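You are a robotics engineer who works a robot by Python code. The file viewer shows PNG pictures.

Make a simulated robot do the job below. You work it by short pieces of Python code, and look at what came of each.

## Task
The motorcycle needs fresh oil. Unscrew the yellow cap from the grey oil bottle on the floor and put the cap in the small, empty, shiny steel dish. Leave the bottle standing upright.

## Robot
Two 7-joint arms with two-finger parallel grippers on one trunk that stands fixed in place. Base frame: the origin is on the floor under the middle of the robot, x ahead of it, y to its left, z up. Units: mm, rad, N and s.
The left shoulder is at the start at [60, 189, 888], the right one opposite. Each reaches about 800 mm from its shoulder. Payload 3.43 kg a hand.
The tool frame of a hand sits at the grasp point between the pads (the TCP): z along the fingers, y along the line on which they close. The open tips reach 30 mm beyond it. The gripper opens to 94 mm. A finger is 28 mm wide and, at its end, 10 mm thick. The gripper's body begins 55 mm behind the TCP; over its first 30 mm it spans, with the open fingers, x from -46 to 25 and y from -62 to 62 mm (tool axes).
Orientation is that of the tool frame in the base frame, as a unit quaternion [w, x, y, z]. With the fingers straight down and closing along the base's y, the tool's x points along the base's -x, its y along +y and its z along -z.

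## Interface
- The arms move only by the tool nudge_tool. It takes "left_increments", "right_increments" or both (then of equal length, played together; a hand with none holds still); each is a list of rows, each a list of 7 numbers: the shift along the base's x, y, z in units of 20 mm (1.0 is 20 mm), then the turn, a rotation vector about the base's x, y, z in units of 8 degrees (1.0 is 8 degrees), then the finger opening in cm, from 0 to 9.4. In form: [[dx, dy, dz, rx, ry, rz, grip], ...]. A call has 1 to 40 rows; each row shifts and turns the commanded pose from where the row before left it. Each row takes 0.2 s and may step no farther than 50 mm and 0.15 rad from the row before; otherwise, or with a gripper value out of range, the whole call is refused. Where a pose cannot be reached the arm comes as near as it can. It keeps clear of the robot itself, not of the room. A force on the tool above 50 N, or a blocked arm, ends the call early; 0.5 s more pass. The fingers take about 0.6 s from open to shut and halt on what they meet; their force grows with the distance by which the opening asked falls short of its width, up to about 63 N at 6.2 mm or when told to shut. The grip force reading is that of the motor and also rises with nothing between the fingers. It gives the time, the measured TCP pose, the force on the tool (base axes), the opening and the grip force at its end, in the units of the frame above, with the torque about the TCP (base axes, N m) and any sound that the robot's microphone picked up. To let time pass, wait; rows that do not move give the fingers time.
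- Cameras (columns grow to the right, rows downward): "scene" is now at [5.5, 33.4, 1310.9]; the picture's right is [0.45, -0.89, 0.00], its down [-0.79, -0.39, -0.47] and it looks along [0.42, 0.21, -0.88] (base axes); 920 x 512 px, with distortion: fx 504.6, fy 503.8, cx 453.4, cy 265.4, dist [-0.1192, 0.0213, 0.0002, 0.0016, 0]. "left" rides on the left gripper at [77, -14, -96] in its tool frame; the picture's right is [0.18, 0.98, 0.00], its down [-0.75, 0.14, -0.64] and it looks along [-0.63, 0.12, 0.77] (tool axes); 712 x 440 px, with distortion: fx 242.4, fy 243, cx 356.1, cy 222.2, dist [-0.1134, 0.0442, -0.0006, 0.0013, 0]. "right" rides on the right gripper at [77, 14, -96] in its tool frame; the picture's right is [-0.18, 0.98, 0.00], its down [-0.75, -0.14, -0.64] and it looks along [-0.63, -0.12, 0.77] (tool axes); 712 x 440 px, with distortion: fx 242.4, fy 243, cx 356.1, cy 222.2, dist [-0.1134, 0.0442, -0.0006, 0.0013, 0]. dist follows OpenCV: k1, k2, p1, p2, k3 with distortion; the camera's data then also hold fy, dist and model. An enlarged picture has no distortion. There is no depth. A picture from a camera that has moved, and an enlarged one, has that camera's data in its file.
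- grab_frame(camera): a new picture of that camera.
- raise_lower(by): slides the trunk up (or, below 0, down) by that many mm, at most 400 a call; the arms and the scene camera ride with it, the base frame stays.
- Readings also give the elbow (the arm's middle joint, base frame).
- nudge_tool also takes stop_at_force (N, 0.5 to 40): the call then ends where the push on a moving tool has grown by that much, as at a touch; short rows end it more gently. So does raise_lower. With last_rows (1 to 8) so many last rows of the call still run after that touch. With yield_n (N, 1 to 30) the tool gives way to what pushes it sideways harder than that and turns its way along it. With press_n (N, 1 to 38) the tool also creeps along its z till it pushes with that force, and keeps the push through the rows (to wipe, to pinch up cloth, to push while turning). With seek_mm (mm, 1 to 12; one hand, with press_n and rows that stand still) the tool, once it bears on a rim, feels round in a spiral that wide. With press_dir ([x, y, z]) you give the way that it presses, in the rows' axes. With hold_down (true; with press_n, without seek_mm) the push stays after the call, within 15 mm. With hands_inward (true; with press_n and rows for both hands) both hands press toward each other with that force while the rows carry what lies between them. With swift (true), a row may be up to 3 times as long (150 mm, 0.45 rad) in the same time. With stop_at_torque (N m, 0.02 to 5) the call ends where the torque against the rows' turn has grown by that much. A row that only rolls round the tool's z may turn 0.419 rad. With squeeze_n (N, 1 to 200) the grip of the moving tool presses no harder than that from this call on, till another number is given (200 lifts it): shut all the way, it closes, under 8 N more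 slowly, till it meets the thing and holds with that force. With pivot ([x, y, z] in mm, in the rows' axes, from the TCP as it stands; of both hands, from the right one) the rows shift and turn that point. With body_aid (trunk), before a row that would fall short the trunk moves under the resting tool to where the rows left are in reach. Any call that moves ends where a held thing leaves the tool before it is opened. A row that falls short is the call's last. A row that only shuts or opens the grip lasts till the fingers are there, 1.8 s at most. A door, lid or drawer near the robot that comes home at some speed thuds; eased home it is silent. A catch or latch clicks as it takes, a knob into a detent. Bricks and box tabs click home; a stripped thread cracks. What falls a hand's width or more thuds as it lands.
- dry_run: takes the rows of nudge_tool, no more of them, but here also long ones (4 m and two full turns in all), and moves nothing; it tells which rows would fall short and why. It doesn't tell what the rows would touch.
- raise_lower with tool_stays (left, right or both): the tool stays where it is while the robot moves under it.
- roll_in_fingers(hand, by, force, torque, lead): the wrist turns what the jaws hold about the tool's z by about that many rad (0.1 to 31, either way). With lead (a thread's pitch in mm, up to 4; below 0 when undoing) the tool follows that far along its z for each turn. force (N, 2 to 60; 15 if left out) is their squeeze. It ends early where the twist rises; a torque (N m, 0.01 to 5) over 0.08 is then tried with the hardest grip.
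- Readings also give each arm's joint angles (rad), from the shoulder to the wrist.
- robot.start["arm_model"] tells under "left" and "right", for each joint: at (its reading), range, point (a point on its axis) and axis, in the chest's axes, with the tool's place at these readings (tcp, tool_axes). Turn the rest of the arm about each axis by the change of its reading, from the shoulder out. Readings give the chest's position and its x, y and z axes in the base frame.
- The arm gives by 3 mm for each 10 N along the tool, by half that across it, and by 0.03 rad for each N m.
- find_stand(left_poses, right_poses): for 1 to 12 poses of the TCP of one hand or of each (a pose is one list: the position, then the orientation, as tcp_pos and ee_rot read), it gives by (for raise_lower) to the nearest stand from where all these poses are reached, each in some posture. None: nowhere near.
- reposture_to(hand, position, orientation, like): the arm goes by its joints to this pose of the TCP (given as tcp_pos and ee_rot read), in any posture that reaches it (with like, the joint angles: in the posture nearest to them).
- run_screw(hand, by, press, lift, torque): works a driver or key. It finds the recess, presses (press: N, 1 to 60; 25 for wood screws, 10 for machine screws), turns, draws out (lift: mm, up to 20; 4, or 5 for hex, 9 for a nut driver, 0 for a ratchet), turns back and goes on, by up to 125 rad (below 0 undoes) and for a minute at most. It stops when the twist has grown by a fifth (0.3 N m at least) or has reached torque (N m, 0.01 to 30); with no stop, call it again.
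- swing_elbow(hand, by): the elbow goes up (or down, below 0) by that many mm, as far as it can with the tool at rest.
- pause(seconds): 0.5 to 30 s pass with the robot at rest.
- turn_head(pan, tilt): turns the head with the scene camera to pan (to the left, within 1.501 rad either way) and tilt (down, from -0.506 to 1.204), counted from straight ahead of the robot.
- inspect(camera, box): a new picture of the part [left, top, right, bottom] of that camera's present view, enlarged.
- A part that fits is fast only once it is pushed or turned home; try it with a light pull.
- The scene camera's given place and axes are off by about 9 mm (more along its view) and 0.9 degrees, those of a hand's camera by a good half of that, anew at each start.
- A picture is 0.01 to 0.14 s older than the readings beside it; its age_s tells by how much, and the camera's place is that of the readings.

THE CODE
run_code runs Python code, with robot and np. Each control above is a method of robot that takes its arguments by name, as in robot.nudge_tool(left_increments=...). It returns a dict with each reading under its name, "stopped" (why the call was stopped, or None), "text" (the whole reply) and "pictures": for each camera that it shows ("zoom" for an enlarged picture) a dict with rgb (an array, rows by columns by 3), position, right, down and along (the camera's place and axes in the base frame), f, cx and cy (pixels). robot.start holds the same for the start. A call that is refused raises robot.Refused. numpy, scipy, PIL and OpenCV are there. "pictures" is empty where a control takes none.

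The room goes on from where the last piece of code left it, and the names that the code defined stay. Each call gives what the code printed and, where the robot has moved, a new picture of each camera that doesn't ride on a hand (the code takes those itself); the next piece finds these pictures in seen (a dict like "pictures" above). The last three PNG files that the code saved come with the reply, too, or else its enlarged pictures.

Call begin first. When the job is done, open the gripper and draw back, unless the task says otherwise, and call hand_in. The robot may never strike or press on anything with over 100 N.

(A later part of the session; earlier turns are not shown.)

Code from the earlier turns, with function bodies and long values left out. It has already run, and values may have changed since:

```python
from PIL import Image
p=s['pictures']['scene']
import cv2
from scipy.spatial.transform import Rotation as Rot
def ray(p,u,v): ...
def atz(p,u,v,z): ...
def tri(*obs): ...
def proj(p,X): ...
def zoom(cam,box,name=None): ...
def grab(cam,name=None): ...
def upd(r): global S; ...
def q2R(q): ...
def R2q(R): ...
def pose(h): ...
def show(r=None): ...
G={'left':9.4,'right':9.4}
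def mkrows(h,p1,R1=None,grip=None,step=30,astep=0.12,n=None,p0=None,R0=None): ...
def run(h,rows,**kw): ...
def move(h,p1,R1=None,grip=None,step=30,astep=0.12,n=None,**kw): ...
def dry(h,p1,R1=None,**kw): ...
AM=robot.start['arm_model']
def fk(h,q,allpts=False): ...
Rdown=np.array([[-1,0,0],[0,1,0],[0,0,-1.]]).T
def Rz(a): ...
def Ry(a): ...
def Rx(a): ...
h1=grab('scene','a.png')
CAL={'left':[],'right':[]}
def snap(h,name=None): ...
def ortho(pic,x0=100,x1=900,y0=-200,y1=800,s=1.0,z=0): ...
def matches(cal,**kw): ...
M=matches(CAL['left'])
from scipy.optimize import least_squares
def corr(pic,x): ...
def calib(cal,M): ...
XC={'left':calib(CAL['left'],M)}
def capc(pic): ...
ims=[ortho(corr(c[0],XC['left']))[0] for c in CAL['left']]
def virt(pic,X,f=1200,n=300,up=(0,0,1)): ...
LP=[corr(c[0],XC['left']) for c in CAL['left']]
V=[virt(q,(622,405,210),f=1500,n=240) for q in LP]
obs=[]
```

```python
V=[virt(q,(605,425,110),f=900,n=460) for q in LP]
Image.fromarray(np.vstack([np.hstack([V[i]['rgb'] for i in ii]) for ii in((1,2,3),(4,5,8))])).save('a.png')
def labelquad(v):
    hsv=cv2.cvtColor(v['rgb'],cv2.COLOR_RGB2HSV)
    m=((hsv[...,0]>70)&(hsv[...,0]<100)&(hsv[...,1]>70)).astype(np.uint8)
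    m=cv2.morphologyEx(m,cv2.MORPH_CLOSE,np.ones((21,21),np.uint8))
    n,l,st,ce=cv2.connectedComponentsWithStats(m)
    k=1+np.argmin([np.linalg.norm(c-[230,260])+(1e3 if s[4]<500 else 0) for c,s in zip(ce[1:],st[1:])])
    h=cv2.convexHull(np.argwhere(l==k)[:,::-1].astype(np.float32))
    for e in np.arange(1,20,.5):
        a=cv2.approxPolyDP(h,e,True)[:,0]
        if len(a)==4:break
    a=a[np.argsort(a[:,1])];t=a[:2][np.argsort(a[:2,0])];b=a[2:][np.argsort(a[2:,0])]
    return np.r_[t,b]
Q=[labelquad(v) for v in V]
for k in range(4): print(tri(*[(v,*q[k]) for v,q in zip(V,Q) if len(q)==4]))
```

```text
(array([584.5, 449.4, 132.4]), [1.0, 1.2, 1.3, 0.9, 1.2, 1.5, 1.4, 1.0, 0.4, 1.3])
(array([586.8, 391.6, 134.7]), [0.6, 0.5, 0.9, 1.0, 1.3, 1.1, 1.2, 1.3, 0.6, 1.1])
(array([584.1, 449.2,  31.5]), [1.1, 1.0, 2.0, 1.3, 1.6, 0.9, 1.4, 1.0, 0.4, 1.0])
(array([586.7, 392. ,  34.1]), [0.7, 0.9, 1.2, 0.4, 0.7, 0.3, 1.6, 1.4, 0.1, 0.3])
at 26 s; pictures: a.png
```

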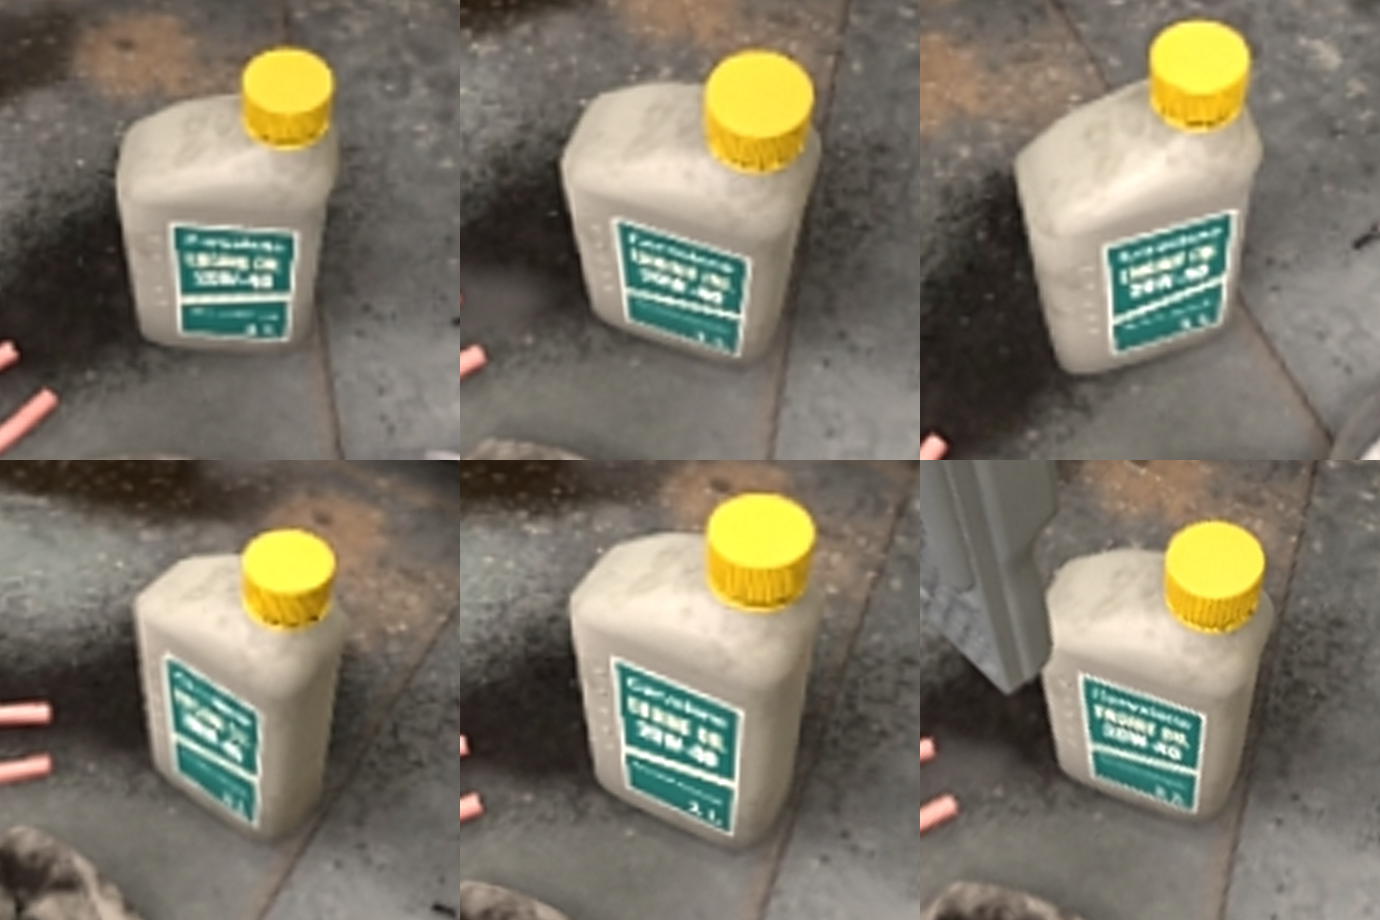

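```python
CAP0=np.array([617.7,401.0,214.5]);HEAD0=93.0
def ik(h,P,R,cz,q0=None,tries=30):
    lo,hi=np.array(AM[h]['range']).T;C=np.array([2,1,cz]);out=[]
    rng=np.random.default_rng(0)
    for t in range(tries):
        qi=np.clip(q0,lo+1e-3,hi-1e-3) if (q0 is not None and t==0) else rng.uniform(lo,hi)
        def res(q):
            a,b=fk(h,q);return np.r_[a+C-P,200*Rot.from_matrix(b@R.T).as_rotvec(),0.05*(q[2]-q[3]*0.8)]
        o=least_squares(res,qi,bounds=(lo,hi))
        e=np.linalg.norm(o.fun[:6])
        if e<0.5 and not any(np.abs(o.x-x).max()<0.3 for x in out): out.append(o.x)
    return out
for tilt in(0,4,8):
    R=Rz(21)@Ry(-tilt)@Rdown
    P=CAP0+[0,0,-10]-R[:,2]*20
    print(tilt,P,R[:,2],[robot.find_stand(left_poses=[list(P)+R2q(R),list(P+[0,0,dz])+R2q(R)])['text'] for dz in(0,50)])
    for cz in(430,470,520): print(cz,ik('left',P,R,cz,tries=4))
def Rside(az,pitch=0,camup=True):
    z=np.array([np.cos(np.radians(az))*np.cos(np.radians(pitch)),np.sin(np.radians(az))*np.cos(np.radians(pitch)),-np.sin(np.radians(pitch))])
    y=np.cross(z,[0,0,1.]);y/=np.linalg.norm(y)
    if not camup:y=-y
    return np.stack([np.cross(y,z),y,z],1)
for cz in (480,560):
  for az in(45,60,90):
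    for pitch in (0,30):
      for cu in(True,False):
        print(cz,az,pitch,cu,ik('right',np.array([450,60,250]),Rside(az,pitch,cu),cz,tries=8))
```

```text
0 [617.7 401.  224.5] [ 0.  0. -1.] ['by: None', 'by: None']
430 []
470 []
520 []
4 [616.398 400.5   224.451] [ 0.065  0.025 -0.998] ['by: None', 'by: None']
430 []
470 []
520 []
8 [615.101 400.002 224.305] [ 0.13  0.05 -0.99] ['by: None', 'by: None']
430 [array([ 0.364,  1.235, -0.1  ,  0.909,  0.   ,  0.96 ,  0.002])]
470 [array([0.364, 1.175, 0.264, 0.605, 0.   , 0.96 , 0.002])]
520 [array([0.364, 1.291, 0.338, 0.423, 0.   , 0.952, 0.002])]
480 45 0 True []
480 45 0 False [array([-0.402,  0.74 ,  1.1  ,  1.376, -0.384, -1.638, -0.028])]
480 45 30 True [array([-0.437,  0.299,  1.182,  1.478,  2.747,  0.875,  0.081]), array([-0.437,  0.142,  1.439,  1.272, -0.434, -0.777, -3.002])]
480 45 30 False [array([-0.437,  0.141,  1.44 ,  1.272,  2.707,  0.777, -3.002]), array([-0.438,  0.299,  1.182,  1.478, -0.395, -0.875,  0.081])]
480 60 0 True [array([-0.244,  0.573,  1.488,  0.889, -0.813, -1.436, -3.002]), array([-0.244,  1.261,  0.139,  1.936, -0.813, -1.703,  3.002])]
480 60 0 False [array([-0.244,  0.782,  1.042,  1.303, -0.804, -1.559,  0.011])]
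480 60 30 True [array([-0.306,  0.364,  1.128,  1.41 ,  2.28 ,  0.878,  0.21 ]), array([-0.307,  0.364,  1.128,  1.41 , -0.861, -0.878, -2.932])]
480 60 30 False [array([-0.306,  0.364,  1.128,  1.41 ,  2.28 ,  0.878, -2.932]), array([-0.307,  0.364,  1.128,  1.41 , -0.861, -0.878,  0.21 ])]
480 90 0 True [array([-0.112,  0.983,  0.826,  1.032, -1.464, -1.536, -2.84 ])]
480 90 0 False [array([-0.112,  0.982,  0.826,  1.032, -1.464, -1.536,  0.301])]
480 90 30 True [array([-0.181,  0.602,  0.934,  1.168, -1.655, -1.024, -2.63 ])]
480 90 30 False [array([-0.181,  0.601,  0.934,  1.168, -1.655, -1.024,  0.512])]
560 45 0 True []
560 45 0 False [array([-0.402,  1.121,  0.955,  1.193, -0.386, -1.687, -0.048])]
560 45 30 True [array([-0.437,  0.584,  1.249,  1.218,  2.773,  0.96 ,  0.038])]
560 45 30 False [array([-0.437,  0.671,  1.085,  1.356, -0.354, -1.017,  0.012])]
560 60 0 True [array([-0.243,  0.967,  1.452,  0.531, -0.813, -1.436, -3.002]), array([-0.243,  1.506,  0.156,  1.673, -0.813, -1.703,  3.002])]
560 60 0 False [array([-0.243,  1.151,  0.9  ,  1.125, -0.804, -1.593, -0.024])]
560 60 30 True [array([-0.306,  0.686,  1.093,  1.244,  2.348,  0.96 ,  0.098]), array([-0.306,  0.625,  1.217,  1.135, -0.818, -0.928, -3.002])]
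560 60 30 False [array([-0.306,  0.625,  1.218,  1.135,  2.324,  0.928, -3.002]), array([-0.307,  0.715,  1.035,  1.294, -0.784, -0.974,  0.081])]
560 90 0 True [array([-0.112,  1.329,  0.681,  0.851, -1.464, -1.539, -2.861])]
560 90 0 False [array([-0.112,  1.328,  0.681,  0.852, -1.464, -1.539,  0.281])]
560 90 30 True [array([-0.181,  0.903,  0.847,  1.059, -1.591, -1.019, -2.753])]
560 90 30 False [array([-0.181,  0.903,  0.848,  1.059, -1.59 , -1.019,  0.388])]
at 26 s; pictures: scene
```

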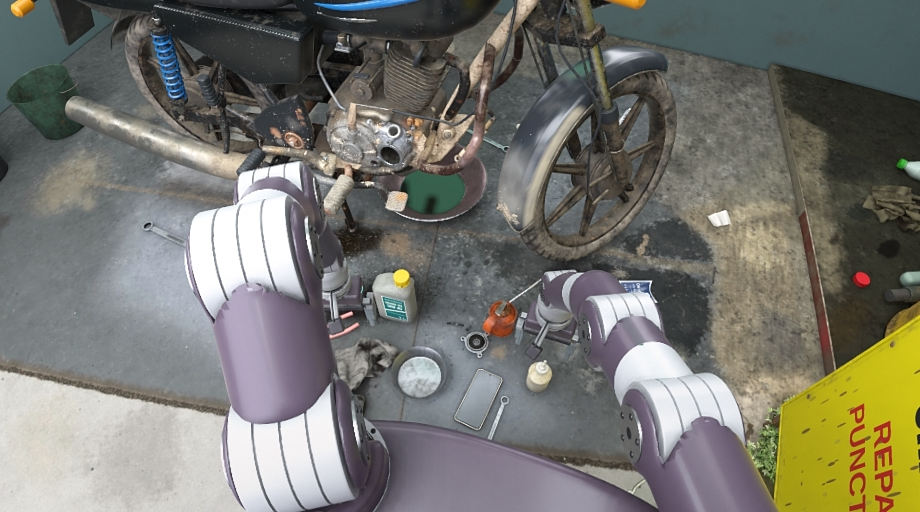

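```python
for tilt in(10,12,15,20):
    R=Rz(21)@Ry(-tilt)@Rdown
    P=CAP0+[0,0,-18]-R[:,2]*30
    print(tilt,P,R[:,2],[robot.find_stand(left_poses=[list(P)+R2q(R),list(P+[0,0,dz])+R2q(R)])['text'] for dz in(0,50)])
    for cz in(450,500,550,600): print(cz,ik('left',P,R,cz,tries=4),ik('left',P+[0,0,50],R,cz,tries=4))
```

```text
10 [612.837 399.133 226.044] [ 0.162  0.062 -0.985] ['by: -400.0', 'by: -400.0']
450 [array([0.364, 1.027, 0.444, 0.555, 0.   , 0.944, 0.002])] [array([0.364, 1.026, 0.162, 0.821, 0.   , 0.96 , 0.002])]
500 [array([0.364, 1.148, 0.42 , 0.525, 0.   , 0.876, 0.002])] [array([0.364, 1.027, 0.444, 0.555, 0.   , 0.944, 0.002])]
550 [array([0.364, 1.309, 0.365, 0.457, 0.   , 0.839, 0.002])] [array([0.364, 1.148, 0.42 , 0.525, 0.   , 0.876, 0.002])]
600 [array([0.364, 1.537, 0.257, 0.321, 0.   , 0.854, 0.003])] [array([0.364, 1.309, 0.365, 0.457, 0.   , 0.839, 0.002])]
12 [611.877 398.765 225.844] [ 0.194  0.075 -0.978] ['by: -400.0', 'by: -400.0']
450 [array([0.364, 0.974, 0.485, 0.607, 0.   , 0.868, 0.003])] [array([0.364, 0.883, 0.485, 0.606, 0.   , 0.96 , 0.002])]
500 [array([0.364, 1.095, 0.462, 0.578, 0.   , 0.798, 0.003])] [array([0.364, 0.974, 0.485, 0.607, 0.   , 0.868, 0.003])]
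550 [array([0.364, 1.251, 0.413, 0.516, 0.   , 0.754, 0.003])] [array([0.364, 1.095, 0.462, 0.578, 0.   , 0.798, 0.003])]
600 [array([0.364, 1.455, 0.323, 0.404, 0.   , 0.751, 0.003])] [array([0.364, 1.251, 0.413, 0.516, 0.   , 0.754, 0.003])]
15 [610.451 398.217 225.478] [ 0.242  0.093 -0.966] ['by: -400.0', 'by: -400.0']
450 [array([ 0.364,  0.905,  0.54 ,  0.675, -0.   ,  0.761,  0.003])] [array([ 0.364,  0.811,  0.541,  0.676, -0.   ,  0.854,  0.003])]
500 [array([ 0.364,  1.028,  0.518,  0.648, -0.   ,  0.688,  0.003])] [array([ 0.364,  0.905,  0.54 ,  0.675, -0.   ,  0.761,  0.003])]
550 [array([ 0.364,  1.179,  0.473,  0.591, -0.   ,  0.638,  0.003])] [array([ 0.364,  1.028,  0.518,  0.648, -0.   ,  0.688,  0.003])]
600 [array([ 0.364,  1.368,  0.397,  0.496, -0.   ,  0.62 ,  0.003])] [array([ 0.364,  1.179,  0.473,  0.591, -0.   ,  0.638,  0.003])]
20 [608.121 397.323 224.691] [ 0.319  0.123 -0.94 ] ['by: -400.0', 'by: -400.0']
450 [array([ 0.364,  0.811,  0.618,  0.773, -0.001,  0.592,  0.003])] [array([ 0.364,  0.71 ,  0.622,  0.777, -0.   ,  0.686,  0.003])]
500 [array([ 0.364,  0.937,  0.597,  0.746, -0.001,  0.515,  0.003])] [array([ 0.364,  0.811,  0.618,  0.773, -0.001,  0.592,  0.003])]
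550 [array([ 0.364,  1.088,  0.554,  0.693, -0.001,  0.459,  0.004])] [array([ 0.364,  0.937,  0.597,  0.746, -0.001,  0.515,  0.003])]
600 [array([ 0.364,  1.268,  0.487,  0.609, -0.001,  0.43 ,  0.004])] [array([ 0.364,  1.088,  0.554,  0.693, -0.001,  0.459,  0.004])]
at 26 s; pictures: scene
```

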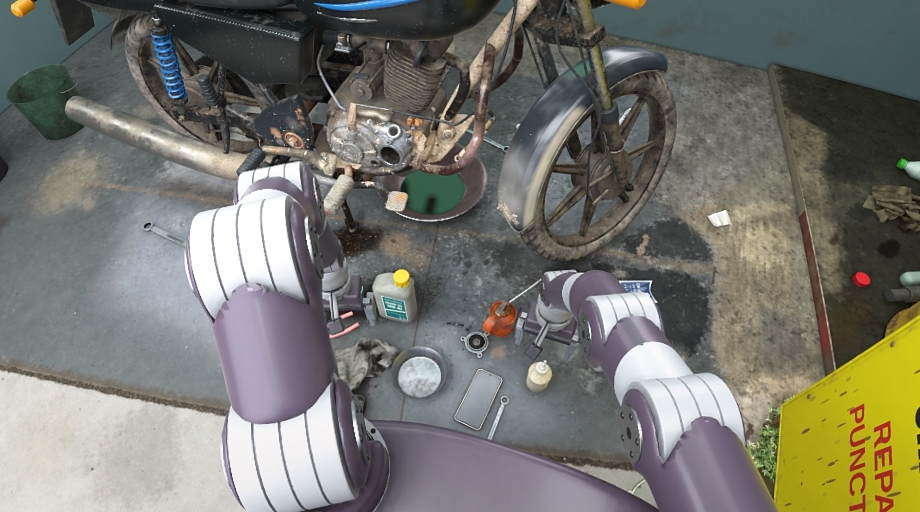

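```python
r=move('right',(430,-130,400),Rdown)
r=move('left',(470,370,400),Rz(3)@Ry(-14)@Rdown)
r=upd(robot.raise_lower(by=-340,tool_stays='both'));show()
snap('left','l.png');snap('right','r.png');
```

```text
t 31.6 stopped None chest [0.6, 0.5, 882.7]
left [471.8 369.4 402.8] z [ 0.238  0.016 -0.971] y [-0.051  0.999  0.004] F [0.5, -0.2, 0.1] T [-0.01, 0.04, -0.03] open 94.4 gf 0.0 q [0.456, 1.138, 1.019, 0.55, 0.419, 0.229, -0.803] elb [292.9, 303.7, 833.0]
right [ 433.6 -129.7  401. ] z [ 0.002  0.002 -1.   ] y [-0.     1.     0.002] F [-0.1, -0.1, 0.1] T [-0.02, 0.01, 0.0] open 94.1 gf 0.0 q [-0.157, 1.318, 0.358, 1.339, 0.016, 0.122, 0.141] elb [362.5, -141.4, 874.9]
at 33 s; pictures: scene, l.png, r.png
```

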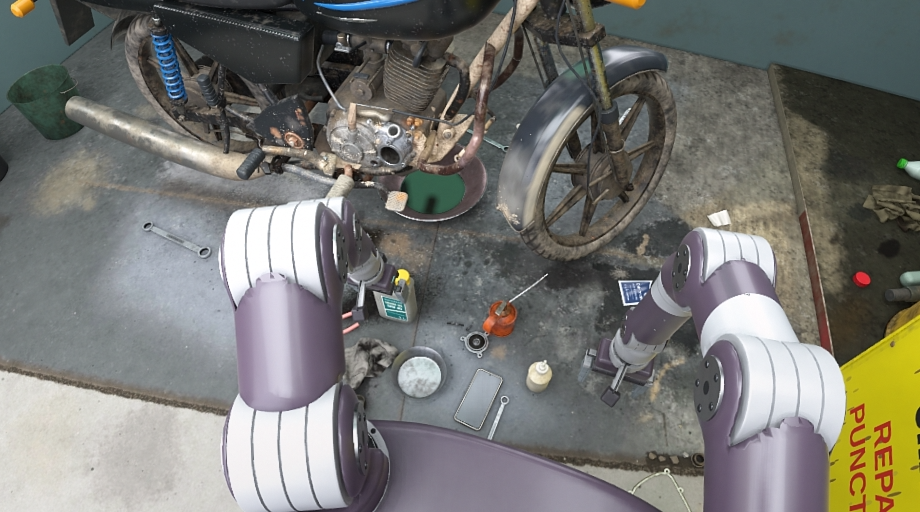

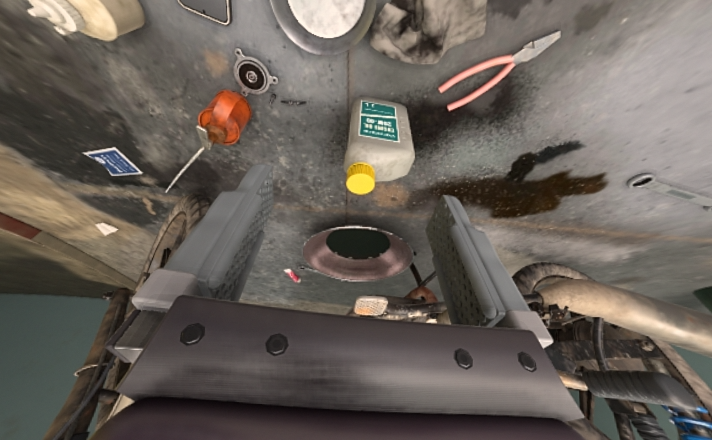

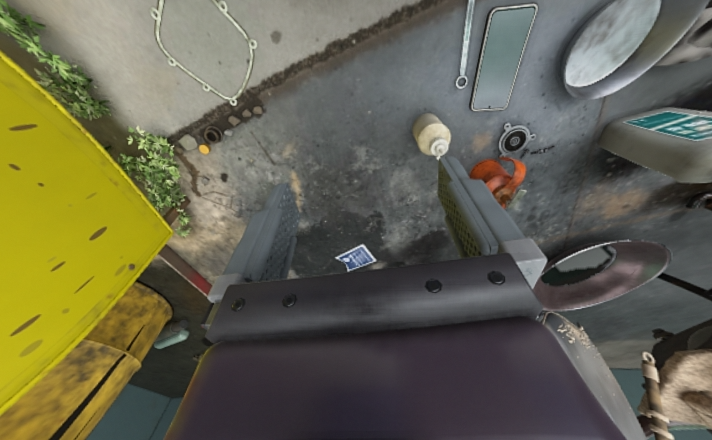

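```python
print(r['text'])
r=upd(robot.raise_lower(by=-100,tool_stays='both'));print(r['text'])
```

```text
time_s: 31.6
left_tcp_pos: [471.8, 369.4, 402.8]
left_ee_rot: [0.12, -0.025, 0.993, 0.005]
left_ft_force: [0.5, -0.2, 0.1]
left_wrist_torque: [-0.01, 0.04, -0.03]
left_opening: 94.4
left_finger_force: 0.0
left_joint angles: [0.456, 1.138, 1.019, 0.55, 0.419, 0.229, -0.803]
left_elbow: [292.9, 303.7, 833.0]
right_tcp_pos: [433.6, -129.7, 401.0]
right_ee_rot: [0.001, 0.0, 1.0, 0.001]
right_ft_force: [-0.1, -0.1, 0.1]
right_wrist_torque: [-0.02, 0.01, 0.0]
right_opening: 94.1
right_finger_force: 0.0
right_joint angles: [-0.157, 1.318, 0.358, 1.339, 0.016, 0.122, 0.141]
right_elbow: [362.5, -141.4, 874.9]
right hand out of reach, approached as far as the arm can: row 1
trunk travel left (down, up): [-455.0, 535.0]
chest position: [0.6, 0.5, 882.7]
chest axes: [[1.0, 0.0, -0.0022], [0.0, 1.0, -0.0008], [0.0022, 0.0008, 1.0]]
head pan, tilt: [0.351, 1.0]
time_s: 34.6
left_tcp_pos: [470.4, 371.4, 402.4]
left_ee_rot: [0.12, -0.025, 0.993, 0.005]
left_ft_force: [0.1, -0.3, 0.4]
left_wrist_torque: [0.0, 0.02, -0.01]
left_opening: 94.4
left_finger_force: 0.0
left_joint angles: [0.457, 1.131, 1.021, 0.553, 0.417, 0.229, -0.803]
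left_elbow: [290.1, 303.0, 836.1]
right_tcp_pos: [433.2, -129.0, 401.9]
right_ee_rot: [0.001, 0.0, 1.0, 0.001]
right_ft_force: [0.4, 0.9, 0.3]
right_wrist_torque: [-0.05, -0.02, -0.01]
right_opening: 94.1
right_finger_force: 0.1
right_joint angles: [-0.157, 1.312, 0.36, 1.344, 0.016, 0.12, 0.141]
right_elbow: [365.0, -140.0, 873.3]
right hand out of reach, approached as far as the arm can: row 1
trunk travel left (down, up): [-455.0, 535.0]
chest position: [0.6, 0.5, 882.7]
chest axes: [[1.0, 0.0, -0.0022], [0.0, 1.0, -0.0008], [0.0022, 0.0008, 1.0]]
head pan, tilt: [0.351, 1.0]
at 35 s; pictures: scene
```

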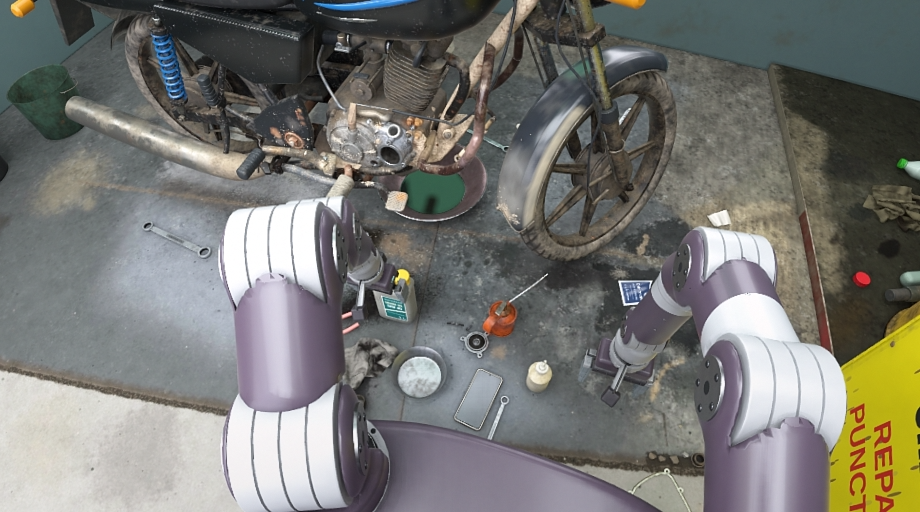

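```python
def brief(r):
    keep=[l for l in r['text'].split('\n') if not l.startswith(('time_s','left_','right_','trunk travel','chest','head pan'))]
    if keep: print('>>',keep)
def run(h,rows,**kw):
    r=None
    for i in range(0,len(rows),40):
        r=upd(robot.nudge_tool(**{h+'_increments':rows[i:i+40]},**kw)); brief(r)
        G[h]=rows[min(i+39,len(rows)-1)][6]
        if r['stopped']: print('STOP',r['stopped']);break
    return r
print(dry('right',(433,-129,740)))
print(dry('left',(470,371,740)))
```

```text
every row is in reach
every row is in reach
at 35 s; pictures: scene
```

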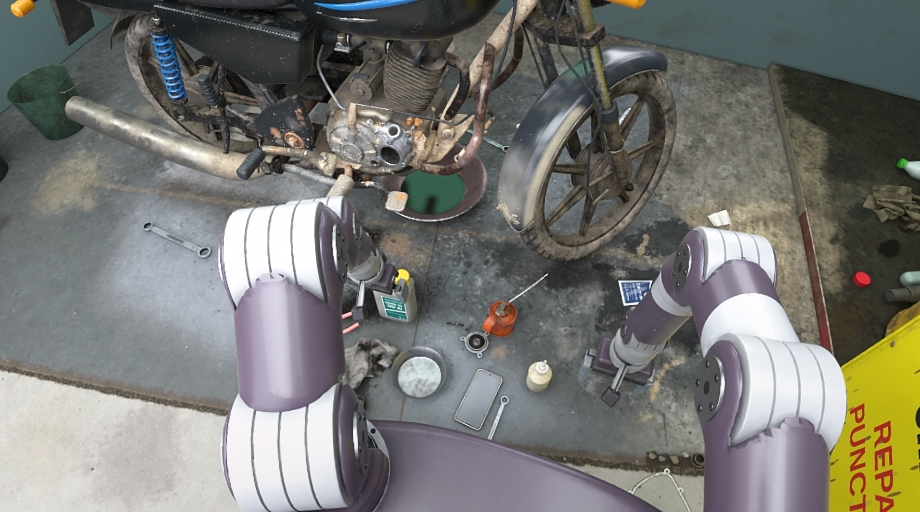

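```python
def both(rl,rr,**kw):
    r=upd(robot.nudge_tool(left_increments=rl,right_increments=rr,**kw));brief(r)
    if r['stopped']:print('STOP',r['stopped'])
    return r
for i in range(3):
    rows=[[0,0,113/4/20,0,0,0,9.4]]*4
    r=both(rows,rows)
    if pose('left')[0][2]<480 or pose('right')[0][2]<480: show();break
    r=upd(robot.raise_lower(by=-113));brief(r);show()
```

```text
>> ["left joints allow a turn about the tool's z of: [2.443, -4.887]", "right joints allow a turn about the tool's z of: [2.793, -3.142]"]
t 37.8 stopped None chest [1.8, -0.0, 772.6]
left [471.8 369.6 404.2] z [ 0.238  0.014 -0.971] y [-0.053  0.999  0.002] F [-0.5, 0.1, 0.1] T [-0.03, 0.01, -0.01] open 94.4 gf 0.1 q [0.456, 0.672, 1.131, 0.846, 0.333, 0.284, -0.716] elb [280.3, 298.2, 827.7]
right [ 431.9 -128.7  401.9] z [ 0.002  0.002 -1.   ] y [-0.     1.     0.002] F [0.7, -0.1, -0.3] T [-0.02, 0.03, 0.01] open 94.1 gf 0.1 q [-0.157, 0.946, 0.393, 1.618, 0.012, 0.18, 0.145] elb [347.7, -143.4, 868.8]
>> ["left joints allow a turn about the tool's z of: [2.443, -3.665]", "right joints allow a turn about the tool's z of: [2.793, -3.142]"]
t 41.0 stopped None chest [1.6, 1.1, 659.2]
left [473.2 369.9 403.5] z [ 0.238  0.016 -0.971] y [-0.053  0.999  0.004] F [0.2, 0.4, -0.8] T [0.01, 0.01, 0.0] open 94.4 gf 0.1 q [0.454, 0.328, 1.1, 1.063, 0.218, 0.435, -0.59] elb [252.9, 280.1, 798.3]
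right [ 432.8 -129.7  401.9] z [ 0.002  0.002 -1.   ] y [-0.     1.     0.002] F [0.3, -0.1, 0.5] T [0.0, 0.0, -0.02] open 94.1 gf 0.1 q [-0.154, 0.637, 0.333, 1.801, 0.005, 0.365, 0.148] elb [302.7, -150.3, 844.8]
>> ["left joints allow a turn about the tool's z of: [2.443, -3.491]", "right joints allow a turn about the tool's z of: [2.793, -3.142]"]
t 44.4 stopped None chest [1.9, 0.1, 546.3]
left [473.7 368.6 400.2] z [ 0.238  0.016 -0.971] y [-0.053  0.999  0.004] F [-0.7, -0.5, -0.1] T [0.02, 0.02, 0.03] open 94.4 gf 0.1 q [0.449, 0.105, 0.995, 1.161, 0.147, 0.661, -0.504] elb [216.9, 264.8, 744.9]
right [ 431.2 -129.8  402.5] z [ 0.002  0.002 -1.   ] y [-0.     1.     0.002] F [0.6, -0.5, 0.3] T [0.01, 0.01, 0.0] open 94.1 gf 0.0 q [-0.155, 0.401, 0.22, 1.868, 0.003, 0.651, 0.152] elb [240.1, -159.1, 802.4]
at 44 s; pictures: scene
```

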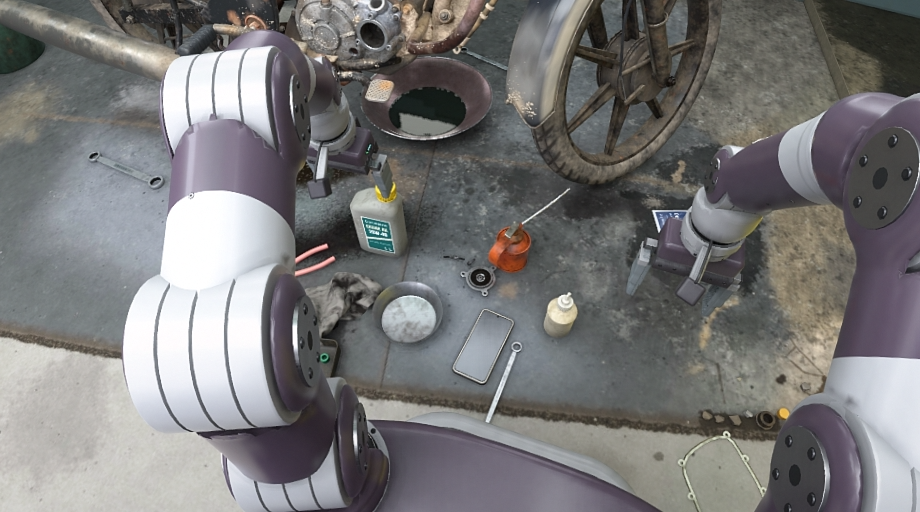

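```python
for i,(P,R) in enumerate([((430,-130,330),Rdown),((400,-40,330),Rz(30)@Rdown),((380,-200,330),Rz(-30)@Rdown),((380,-100,330),Ry(15)@Rdown),((440,-60,330),Rx(15)@Rdown),((480,-120,320),Ry(-15)@Rz(-10)@Rdown),((350,-130,340),Rz(60)@Rdown),((350,-200,340),Rdown)]):
    r=move('right',P,R); snap('right')
M=matches(CAL['right'],x0=100,x1=900,y0=-600,y1=500);print(M.shape)
XC['right']=calib(CAL['right'],M)
ims=np.array([ortho(corr(c[0],XC['right']),x0=100,x1=900,y0=-600,y1=400)[0] for c in CAL['right']]).astype(float)
vs=np.array([ortho(corr(c[0],XC['right']),x0=100,x1=900,y0=-600,y1=400)[2] for c in CAL['right']])
ims[(ims.sum(-1)==0)|(vs>290)]=np.nan
import warnings;warnings.filterwarnings('ignore')
im=np.nan_to_num(np.nanmedian(ims,0)).astype(np.uint8).copy()
for x in range(200,900,100): cv2.putText(im,str(x),(0,900-x),0,.5,(255,0,0));cv2.line(im,(0,900-x),(1000,900-x),(255,0,0))
for y in range(-500,400,100): cv2.putText(im,str(y),(400-y,12),0,.5,(255,0,0));cv2.line(im,(400-y,0),(400-y,800),(255,0,0))
Image.fromarray(im).save('a.png');show()
```

```text
>> ["right joints allow a turn about the tool's z of: [2.793, -3.142]"]
>> ["right joints allow a turn about the tool's z of: [2.967, -2.793]"]
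>> ["right joints allow a turn about the tool's z of: [2.443, -3.491]"]
>> ["right joints allow a turn about the tool's z of: [2.793, -3.142]"]
>> ["right joints allow a turn about the tool's z of: [3.316, -2.793]"]
>> ["right joints allow a turn about the tool's z of: [2.443, -3.665]"]
>> ["right joints allow a turn about the tool's z of: [3.84, -2.094]"]
>> ["right joints allow a turn about the tool's z of: [2.967, -2.967]"]
(16291, 6)
med before 3.140379501186203 after 0.7551066742208832 [ -3.29   -0.358 -11.693] [-0.479 -0.063 -0.126] -1.884189310154142
t 63.3 stopped None chest [1.8, -0.0, 546.3]
left [473.6 368.5 400. ] z [ 0.238  0.016 -0.971] y [-0.053  0.999  0.004] F [-0.2, -0.1, 0.0] T [0.01, 0.0, -0.04] open 94.4 gf 0.0 q [0.449, 0.105, 0.995, 1.161, 0.147, 0.66, -0.504] elb [214.8, 261.6, 744.8]
right [ 349.6 -198.6  339.2] z [-0.002  0.002 -1.   ] y [0.002 1.    0.002] F [-0.2, 0.4, 0.3] T [0.0, 0.01, 0.02] open 94.1 gf 0.1 q [0.037, 0.332, 0.372, 2.157, 0.009, 0.279, -0.044] elb [241.6, -197.7, 796.1]
at 63 s; pictures: scene, a.png
```

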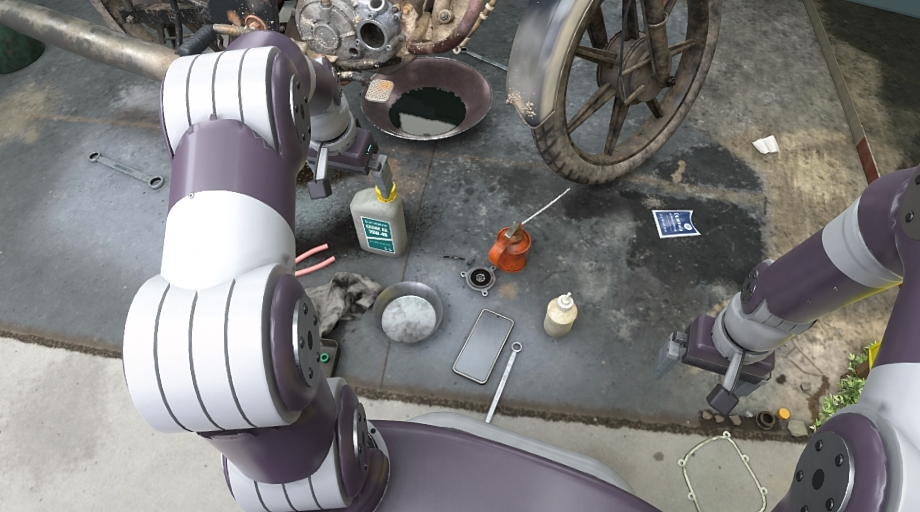

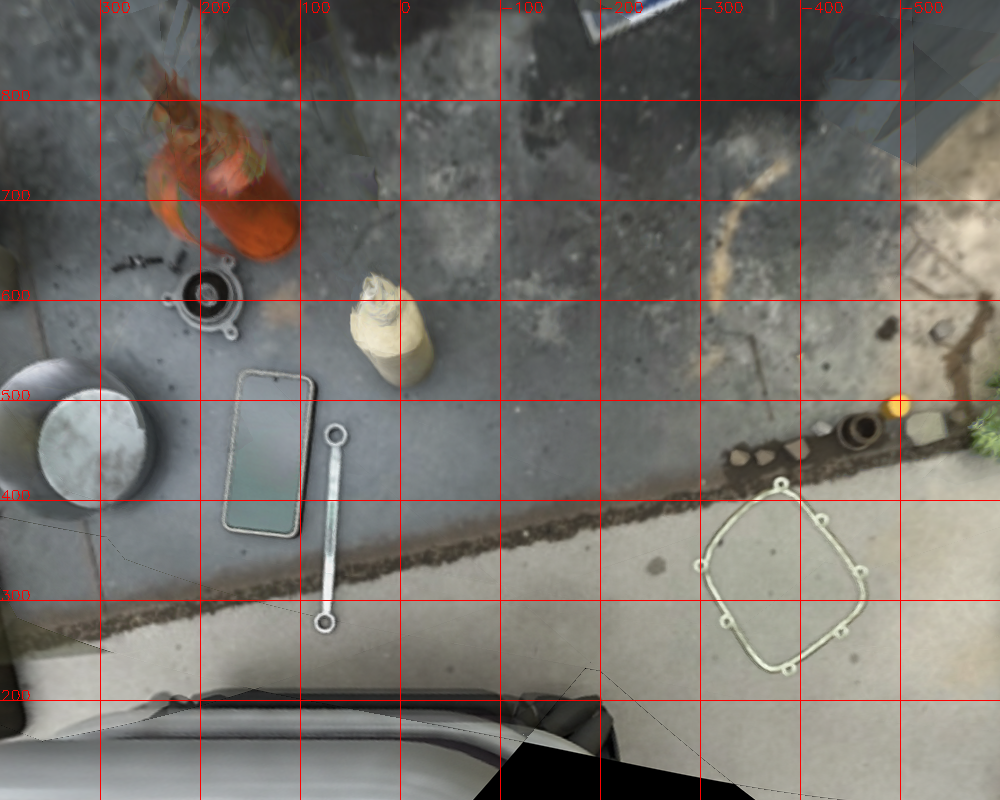

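```python
RG=Rz(3)@Ry(-14)@Rdown
for P in [(540,390,340),(590,400,310)]:
    r=move('left',P,RG); pic=snap('left')
show()
q=corr(pic,XC['left'])
im=cv2.resize(pic['rgb'],None,fx=2,fy=2,interpolation=cv2.INTER_CUBIC)
def circ(c,r,n=24): return np.array(c)+np.c_[r*np.cos(np.linspace(0,2*np.pi,n,endpoint=False)),r*np.sin(np.linspace(0,2*np.pi,n,endpoint=False)),np.zeros(n)]
def dots(im,q,P,col,s=2):
    for u,v in proj(q,P): cv2.circle(im,(int((u+.5)*s),int((v+.5)*s)),2,col,-1)
dots(im,q,circ(CAP0,21),(255,0,0))
P,R=pose('left')
dots(im,q,[P+R@np.array([x,y,z]) for x in(-14,0,14) for y in(-47.2,47.2) for z in(0,10,20,30)],(0,255,0))
Image.fromarray(im).save('a.png')
```

```text
>> ["left joints allow a turn about the tool's z of: [2.443, -3.491]"]
>> ["left joints allow a turn about the tool's z of: [2.443, -3.316]"]
t 66.4 stopped None chest [2.0, 0.1, 546.3]
left [593.3 401.5 311. ] z [ 0.248  0.01  -0.969] y [-0.052  0.999 -0.003] F [-0.6, 1.1, -0.1] T [0.01, 0.0, 0.01] open 94.4 gf 0.0 q [0.41, 0.833, 0.67, 0.642, 0.131, 0.766, -0.442] elb [312.2, 301.7, 631.8]
right [ 349.5 -198.6  339.2] z [-0.002  0.002 -1.   ] y [0.    1.    0.002] F [-0.1, -0.3, -0.5] T [0.03, 0.0, 0.0] open 94.1 gf 0.1 q [0.037, 0.33, 0.372, 2.159, 0.009, 0.279, -0.045] elb [239.4, -196.0, 793.0]
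at 66 s; pictures: scene, a.png
```

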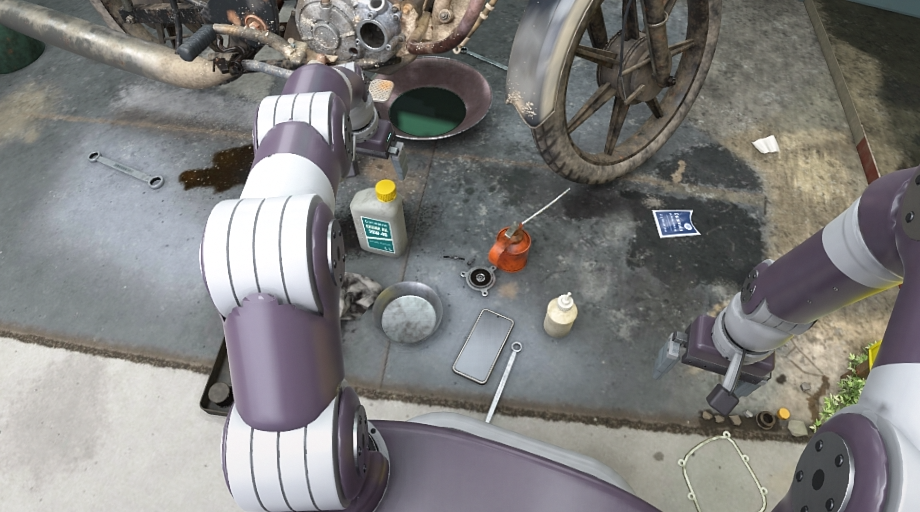

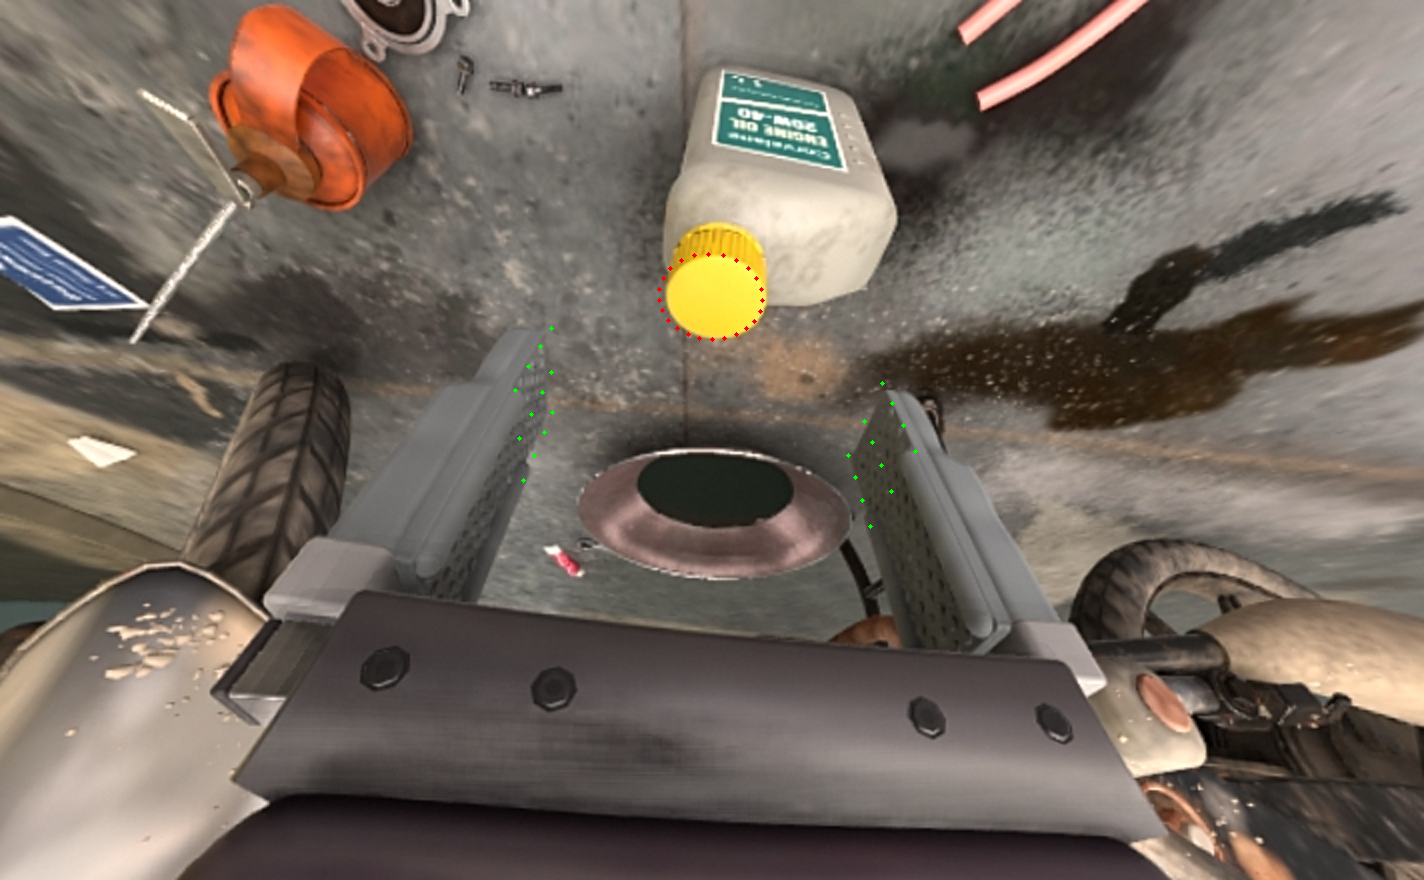

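```python
B=np.array([420.,-110.])
for az in (60,70,80):
    u=np.array([np.cos(np.radians(az)),np.sin(np.radians(az))])
    for pitch in (10,15):
        R=Rside(az,pitch,False)
        for back in(0,110):
            P=np.r_[B+u*(7-back),105]
            print(az,pitch,back,ik('right',P,R,546,tries=3,q0=[-0.2,1.1,.9,1.1,-1,-1.3,0]),robot.find_stand(right_poses=[list(P)+R2q(R)])['text'])
print(ik('left',np.r_[B,225],Rz(-20)@Rdown,546,tries=4))
print(robot.find_stand(left_poses=[list(np.r_[B,225])+R2q(Rz(-20)@Rdown),list(np.r_[B,225])+R2q(Rz(-20)@RG)])['text'])
RS=Rside(70,15,False)
print(dry('right',(390,-230,260),RS))
```

```text
60 10 0 [array([ 0.332,  1.587,  0.711,  0.889, -1.372, -1.403, -0.045])] by: -100.0
60 10 110 [array([ 0.732,  1.587,  0.71 ,  0.887, -1.772, -1.386, -0.042])] by: -100.0
60 15 0 [array([ 0.318,  1.501,  0.756,  0.945, -1.35 , -1.32 , -0.061])] by: 0.0
60 15 110 [array([ 0.718,  1.499,  0.758,  0.947, -1.748, -1.295, -0.064])] by: 0.0
70 10 0 [array([ 0.344,  1.631,  0.641,  0.802, -1.578, -1.394,  0.07 ])] by: -100.0
70 10 110 [array([ 0.685,  1.662,  0.599,  0.748, -1.926, -1.439,  0.128])] by: -100.0
70 15 0 [array([ 0.331,  1.541,  0.69 ,  0.863, -1.566, -1.307,  0.051])] by: -100.0
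70 15 110 [array([ 0.674,  1.567,  0.653,  0.816, -1.921, -1.342,  0.104])] by: -100.0
80 10 0 [array([ 0.336,  1.697,  0.557,  0.697, -1.762, -1.428,  0.192])] by: -100.0
80 10 110 [array([ 0.627,  1.793,  0.453,  0.566, -2.054, -1.545,  0.298])] by: -100.0
80 15 0 [array([ 0.324,  1.6  ,  0.612,  0.765, -1.762, -1.335,  0.168])] by: -100.0
80 15 110 [array([ 0.618,  1.681,  0.52 ,  0.651, -2.066, -1.439,  0.265])] by: -100.0
[array([-0.694,  0.816,  0.742,  0.928,  0.004,  0.657,  0.342])]
by: 0.0
right hand would fall short: row 12, 13, 14, 15 (row 12: joint 6, 7 at its end (1 is at the shoulder); short by 3.0 mm and 0.087 rad; another posture of the arm reaches the last pose; with body_aid the robot looks for a place from which the rows are in reach)
at 66 s; pictures: scene
```

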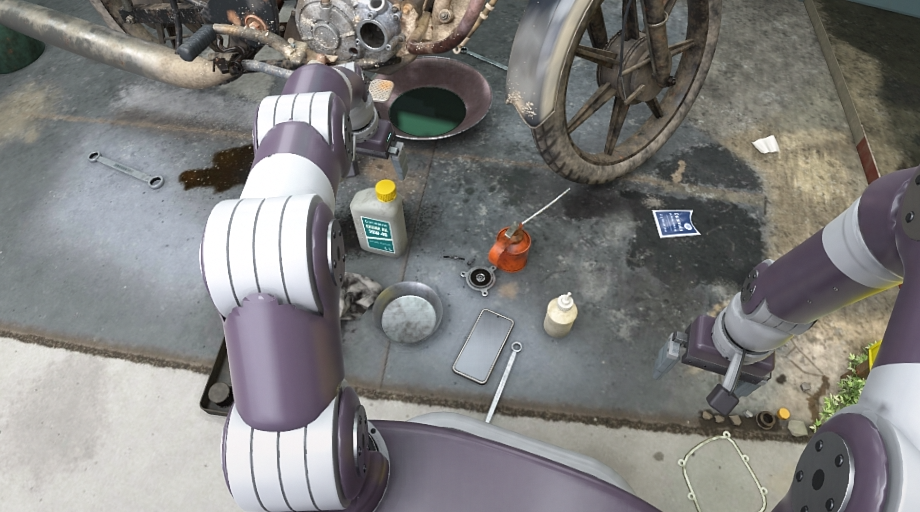

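```python
print(atz(h1,591,222,0),atz(h1,635,315,0),atz(h1,700,425,0),atz(h1,700,425,300))
def path(h,wps,grip=None,**kw):
    p0,R0=pose(h);rows=[]
    for P,R in wps:
        rows+=mkrows(h,P,R,grip,p0=p0,R0=R0,**kw);p0,R0=np.array(P,float),R
    return rows
B=np.array([435.,-135.]);AZ=60;U=np.array([np.cos(np.radians(AZ)),np.sin(np.radians(AZ)),0])
RS=Rside(AZ,15,False)
rows=path('right',[((450,-190,320),Rside(0,35,False)),((400,-225,260),RS)])
print(len(rows),robot.dry_run(right_increments=rows)['text'])
```

```text
[ 664.306 -665.685    0.   ] [ 344.965 -659.509    0.   ] [  12.062 -691.53     0.   ] [  11.177 -537.342  300.   ]
19 every row is in reach
at 66 s; pictures: scene
```

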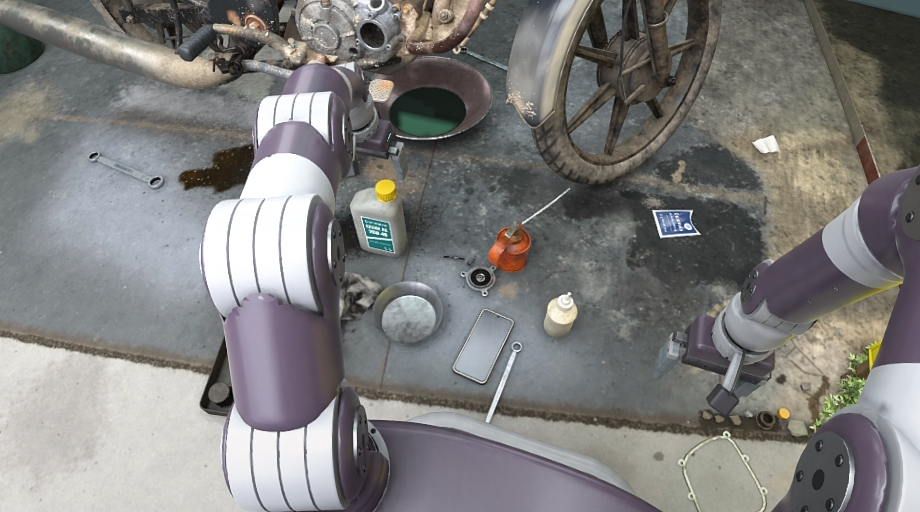

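```python
r=run('right',rows)
r=move('right',(380,-235,215),RS)
CAP0=np.array([617.7,402.0,213.5])
PG=CAP0+[0,0,-15]-RG[:,2]*30+np.array([2.0,0,0])
print(PG)
r=move('left',PG+[0,0,35],RG,grip=7.0,step=15)
pl=snap('left','l.png');pr=snap('right','r.png');show()
uv=proj(corr(pr,XC['right']),CAP0)[0];print(uv)
zr=zoom('right',[uv[0]-60,uv[1]-45,uv[0]+60,uv[1]+35],'c.png')
```

```text
>> ["right joints allow a turn about the tool's z of: [2.967, -3.316]"]
>> ["right joints allow a turn about the tool's z of: [3.142, -3.316]"]
[612.452 401.62  227.609]
>> ["left joints allow a turn about the tool's z of: [2.443, -3.316]"]
t 74.6 stopped None chest [1.5, 0.9, 515.9]
left [611.6 400.5 263.5] z [ 0.24   0.008 -0.971] y [-0.052  0.999 -0.004] F [-0.3, 0.2, 0.1] T [0.05, 0.03, 0.02] open 70.1 gf 0.0 q [0.396, 1.023, 0.452, 0.663, 0.122, 0.777, -0.422] elb [332.1, 305.6, 580.0]
right [ 380.8 -234.1  214.1] z [ 0.487  0.833 -0.264] y [-0.864  0.504 -0.004] F [-0.6, -0.2, -0.1] T [0.0, 0.0, 0.0] open 94.1 gf 0.0 q [0.773, 0.871, 1.011, 1.215, -1.827, -1.318, 0.04] elb [247.0, -370.6, 537.3]
[405.613 121.388]
at 75 s; pictures: scene, l.png, r.png, c.png
```

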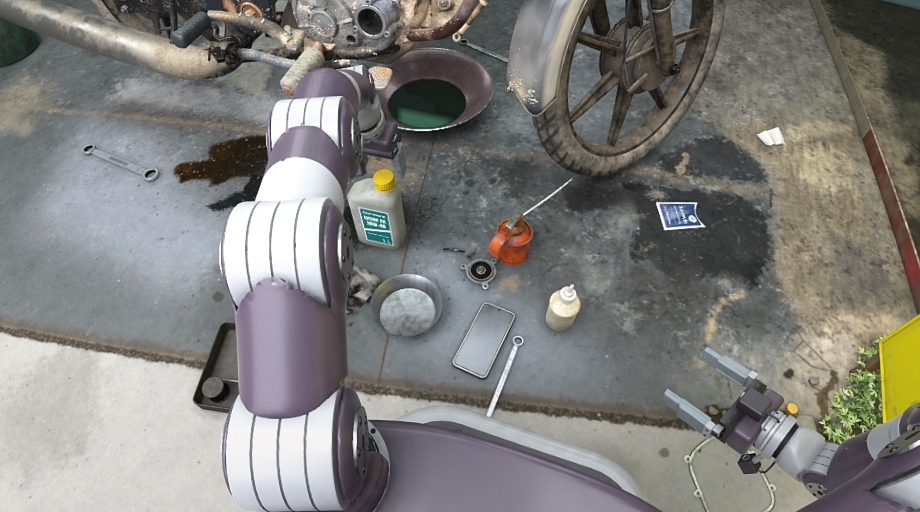

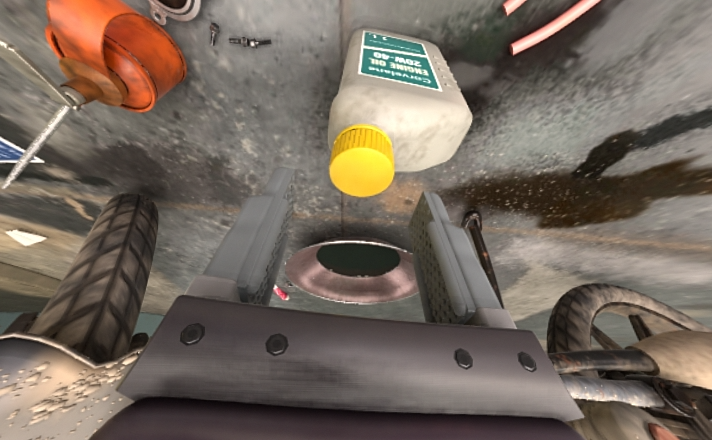

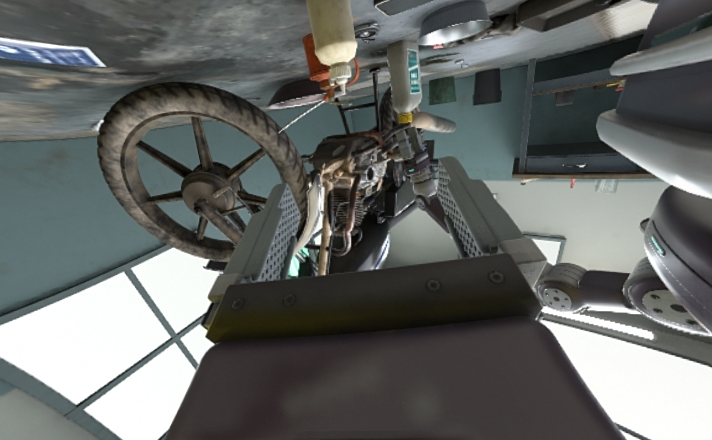

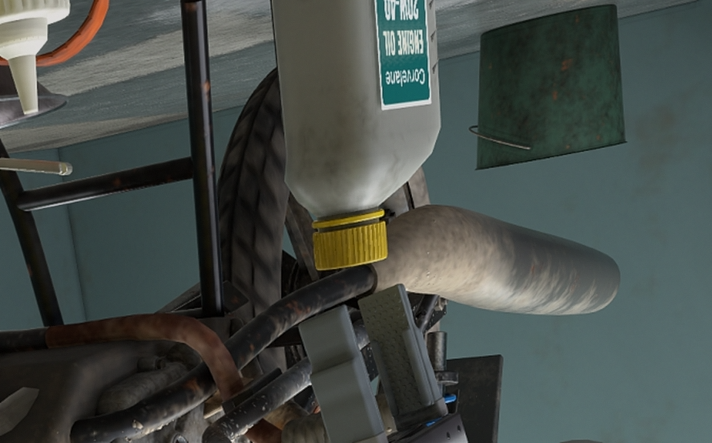

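```python
def upright(pic,X,f=2500,n=700):
    return virt(pic,X,f=f,n=n)
qz=corr(zr,XC['right'])
def atrange(q,u,v,X,off=0):
    o,d=ray(q,u,v);n=np.r_[(X-o)[:2],0];n/=np.linalg.norm(n)
    return o+d*(((X-o)@n+off)/(d@n))
print('cap top near edge',atrange(qz,353,269.5,CAP0,-20),'cap bottom near edge',atrange(qz,351,227,CAP0,-20),'ring',atrange(qz,351,223,CAP0,-20),atrange(qz,351,218,CAP0,-20))
print('sides',atrange(qz,314,250,CAP0),atrange(qz,387,245,CAP0))
v=virt(qz,CAP0+[0,0,5],f=4500,n=800)
im=v['rgb'].copy()
P,R=pose('left')
dots(im,v,[P+R@np.array([x,y,z]) for x in(-14,0,14) for y in(-35,35) for z in(0,10,20,30)],(0,255,0),s=1)
dots(im,v,circ(CAP0,20.5),(255,0,0),s=1)
Image.fromarray(im).save('a.png')
q=corr(pl,XC['left'])
im=cv2.resize(pl['rgb'],None,fx=2,fy=2,interpolation=cv2.INTER_CUBIC)
dots(im,q,circ(CAP0,20.5),(255,0,0))
dots(im,q,[P+R@np.array([x,y,z]) for x in(-14,0,14) for y in(-35,35) for z in(0,10,20,30)],(0,255,0))
Image.fromarray(im).save('b.png')
```

```text
cap top near edge [609.577 383.719 218.206] cap bottom near edge [608.838 384.029 195.749] ring [608.675 384.098 193.685] [608.471 384.184 191.111]
sides [636.949 393.92  205.404] [598.619 410.009 209.699]
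at 75 s; pictures: a.png, b.png
```

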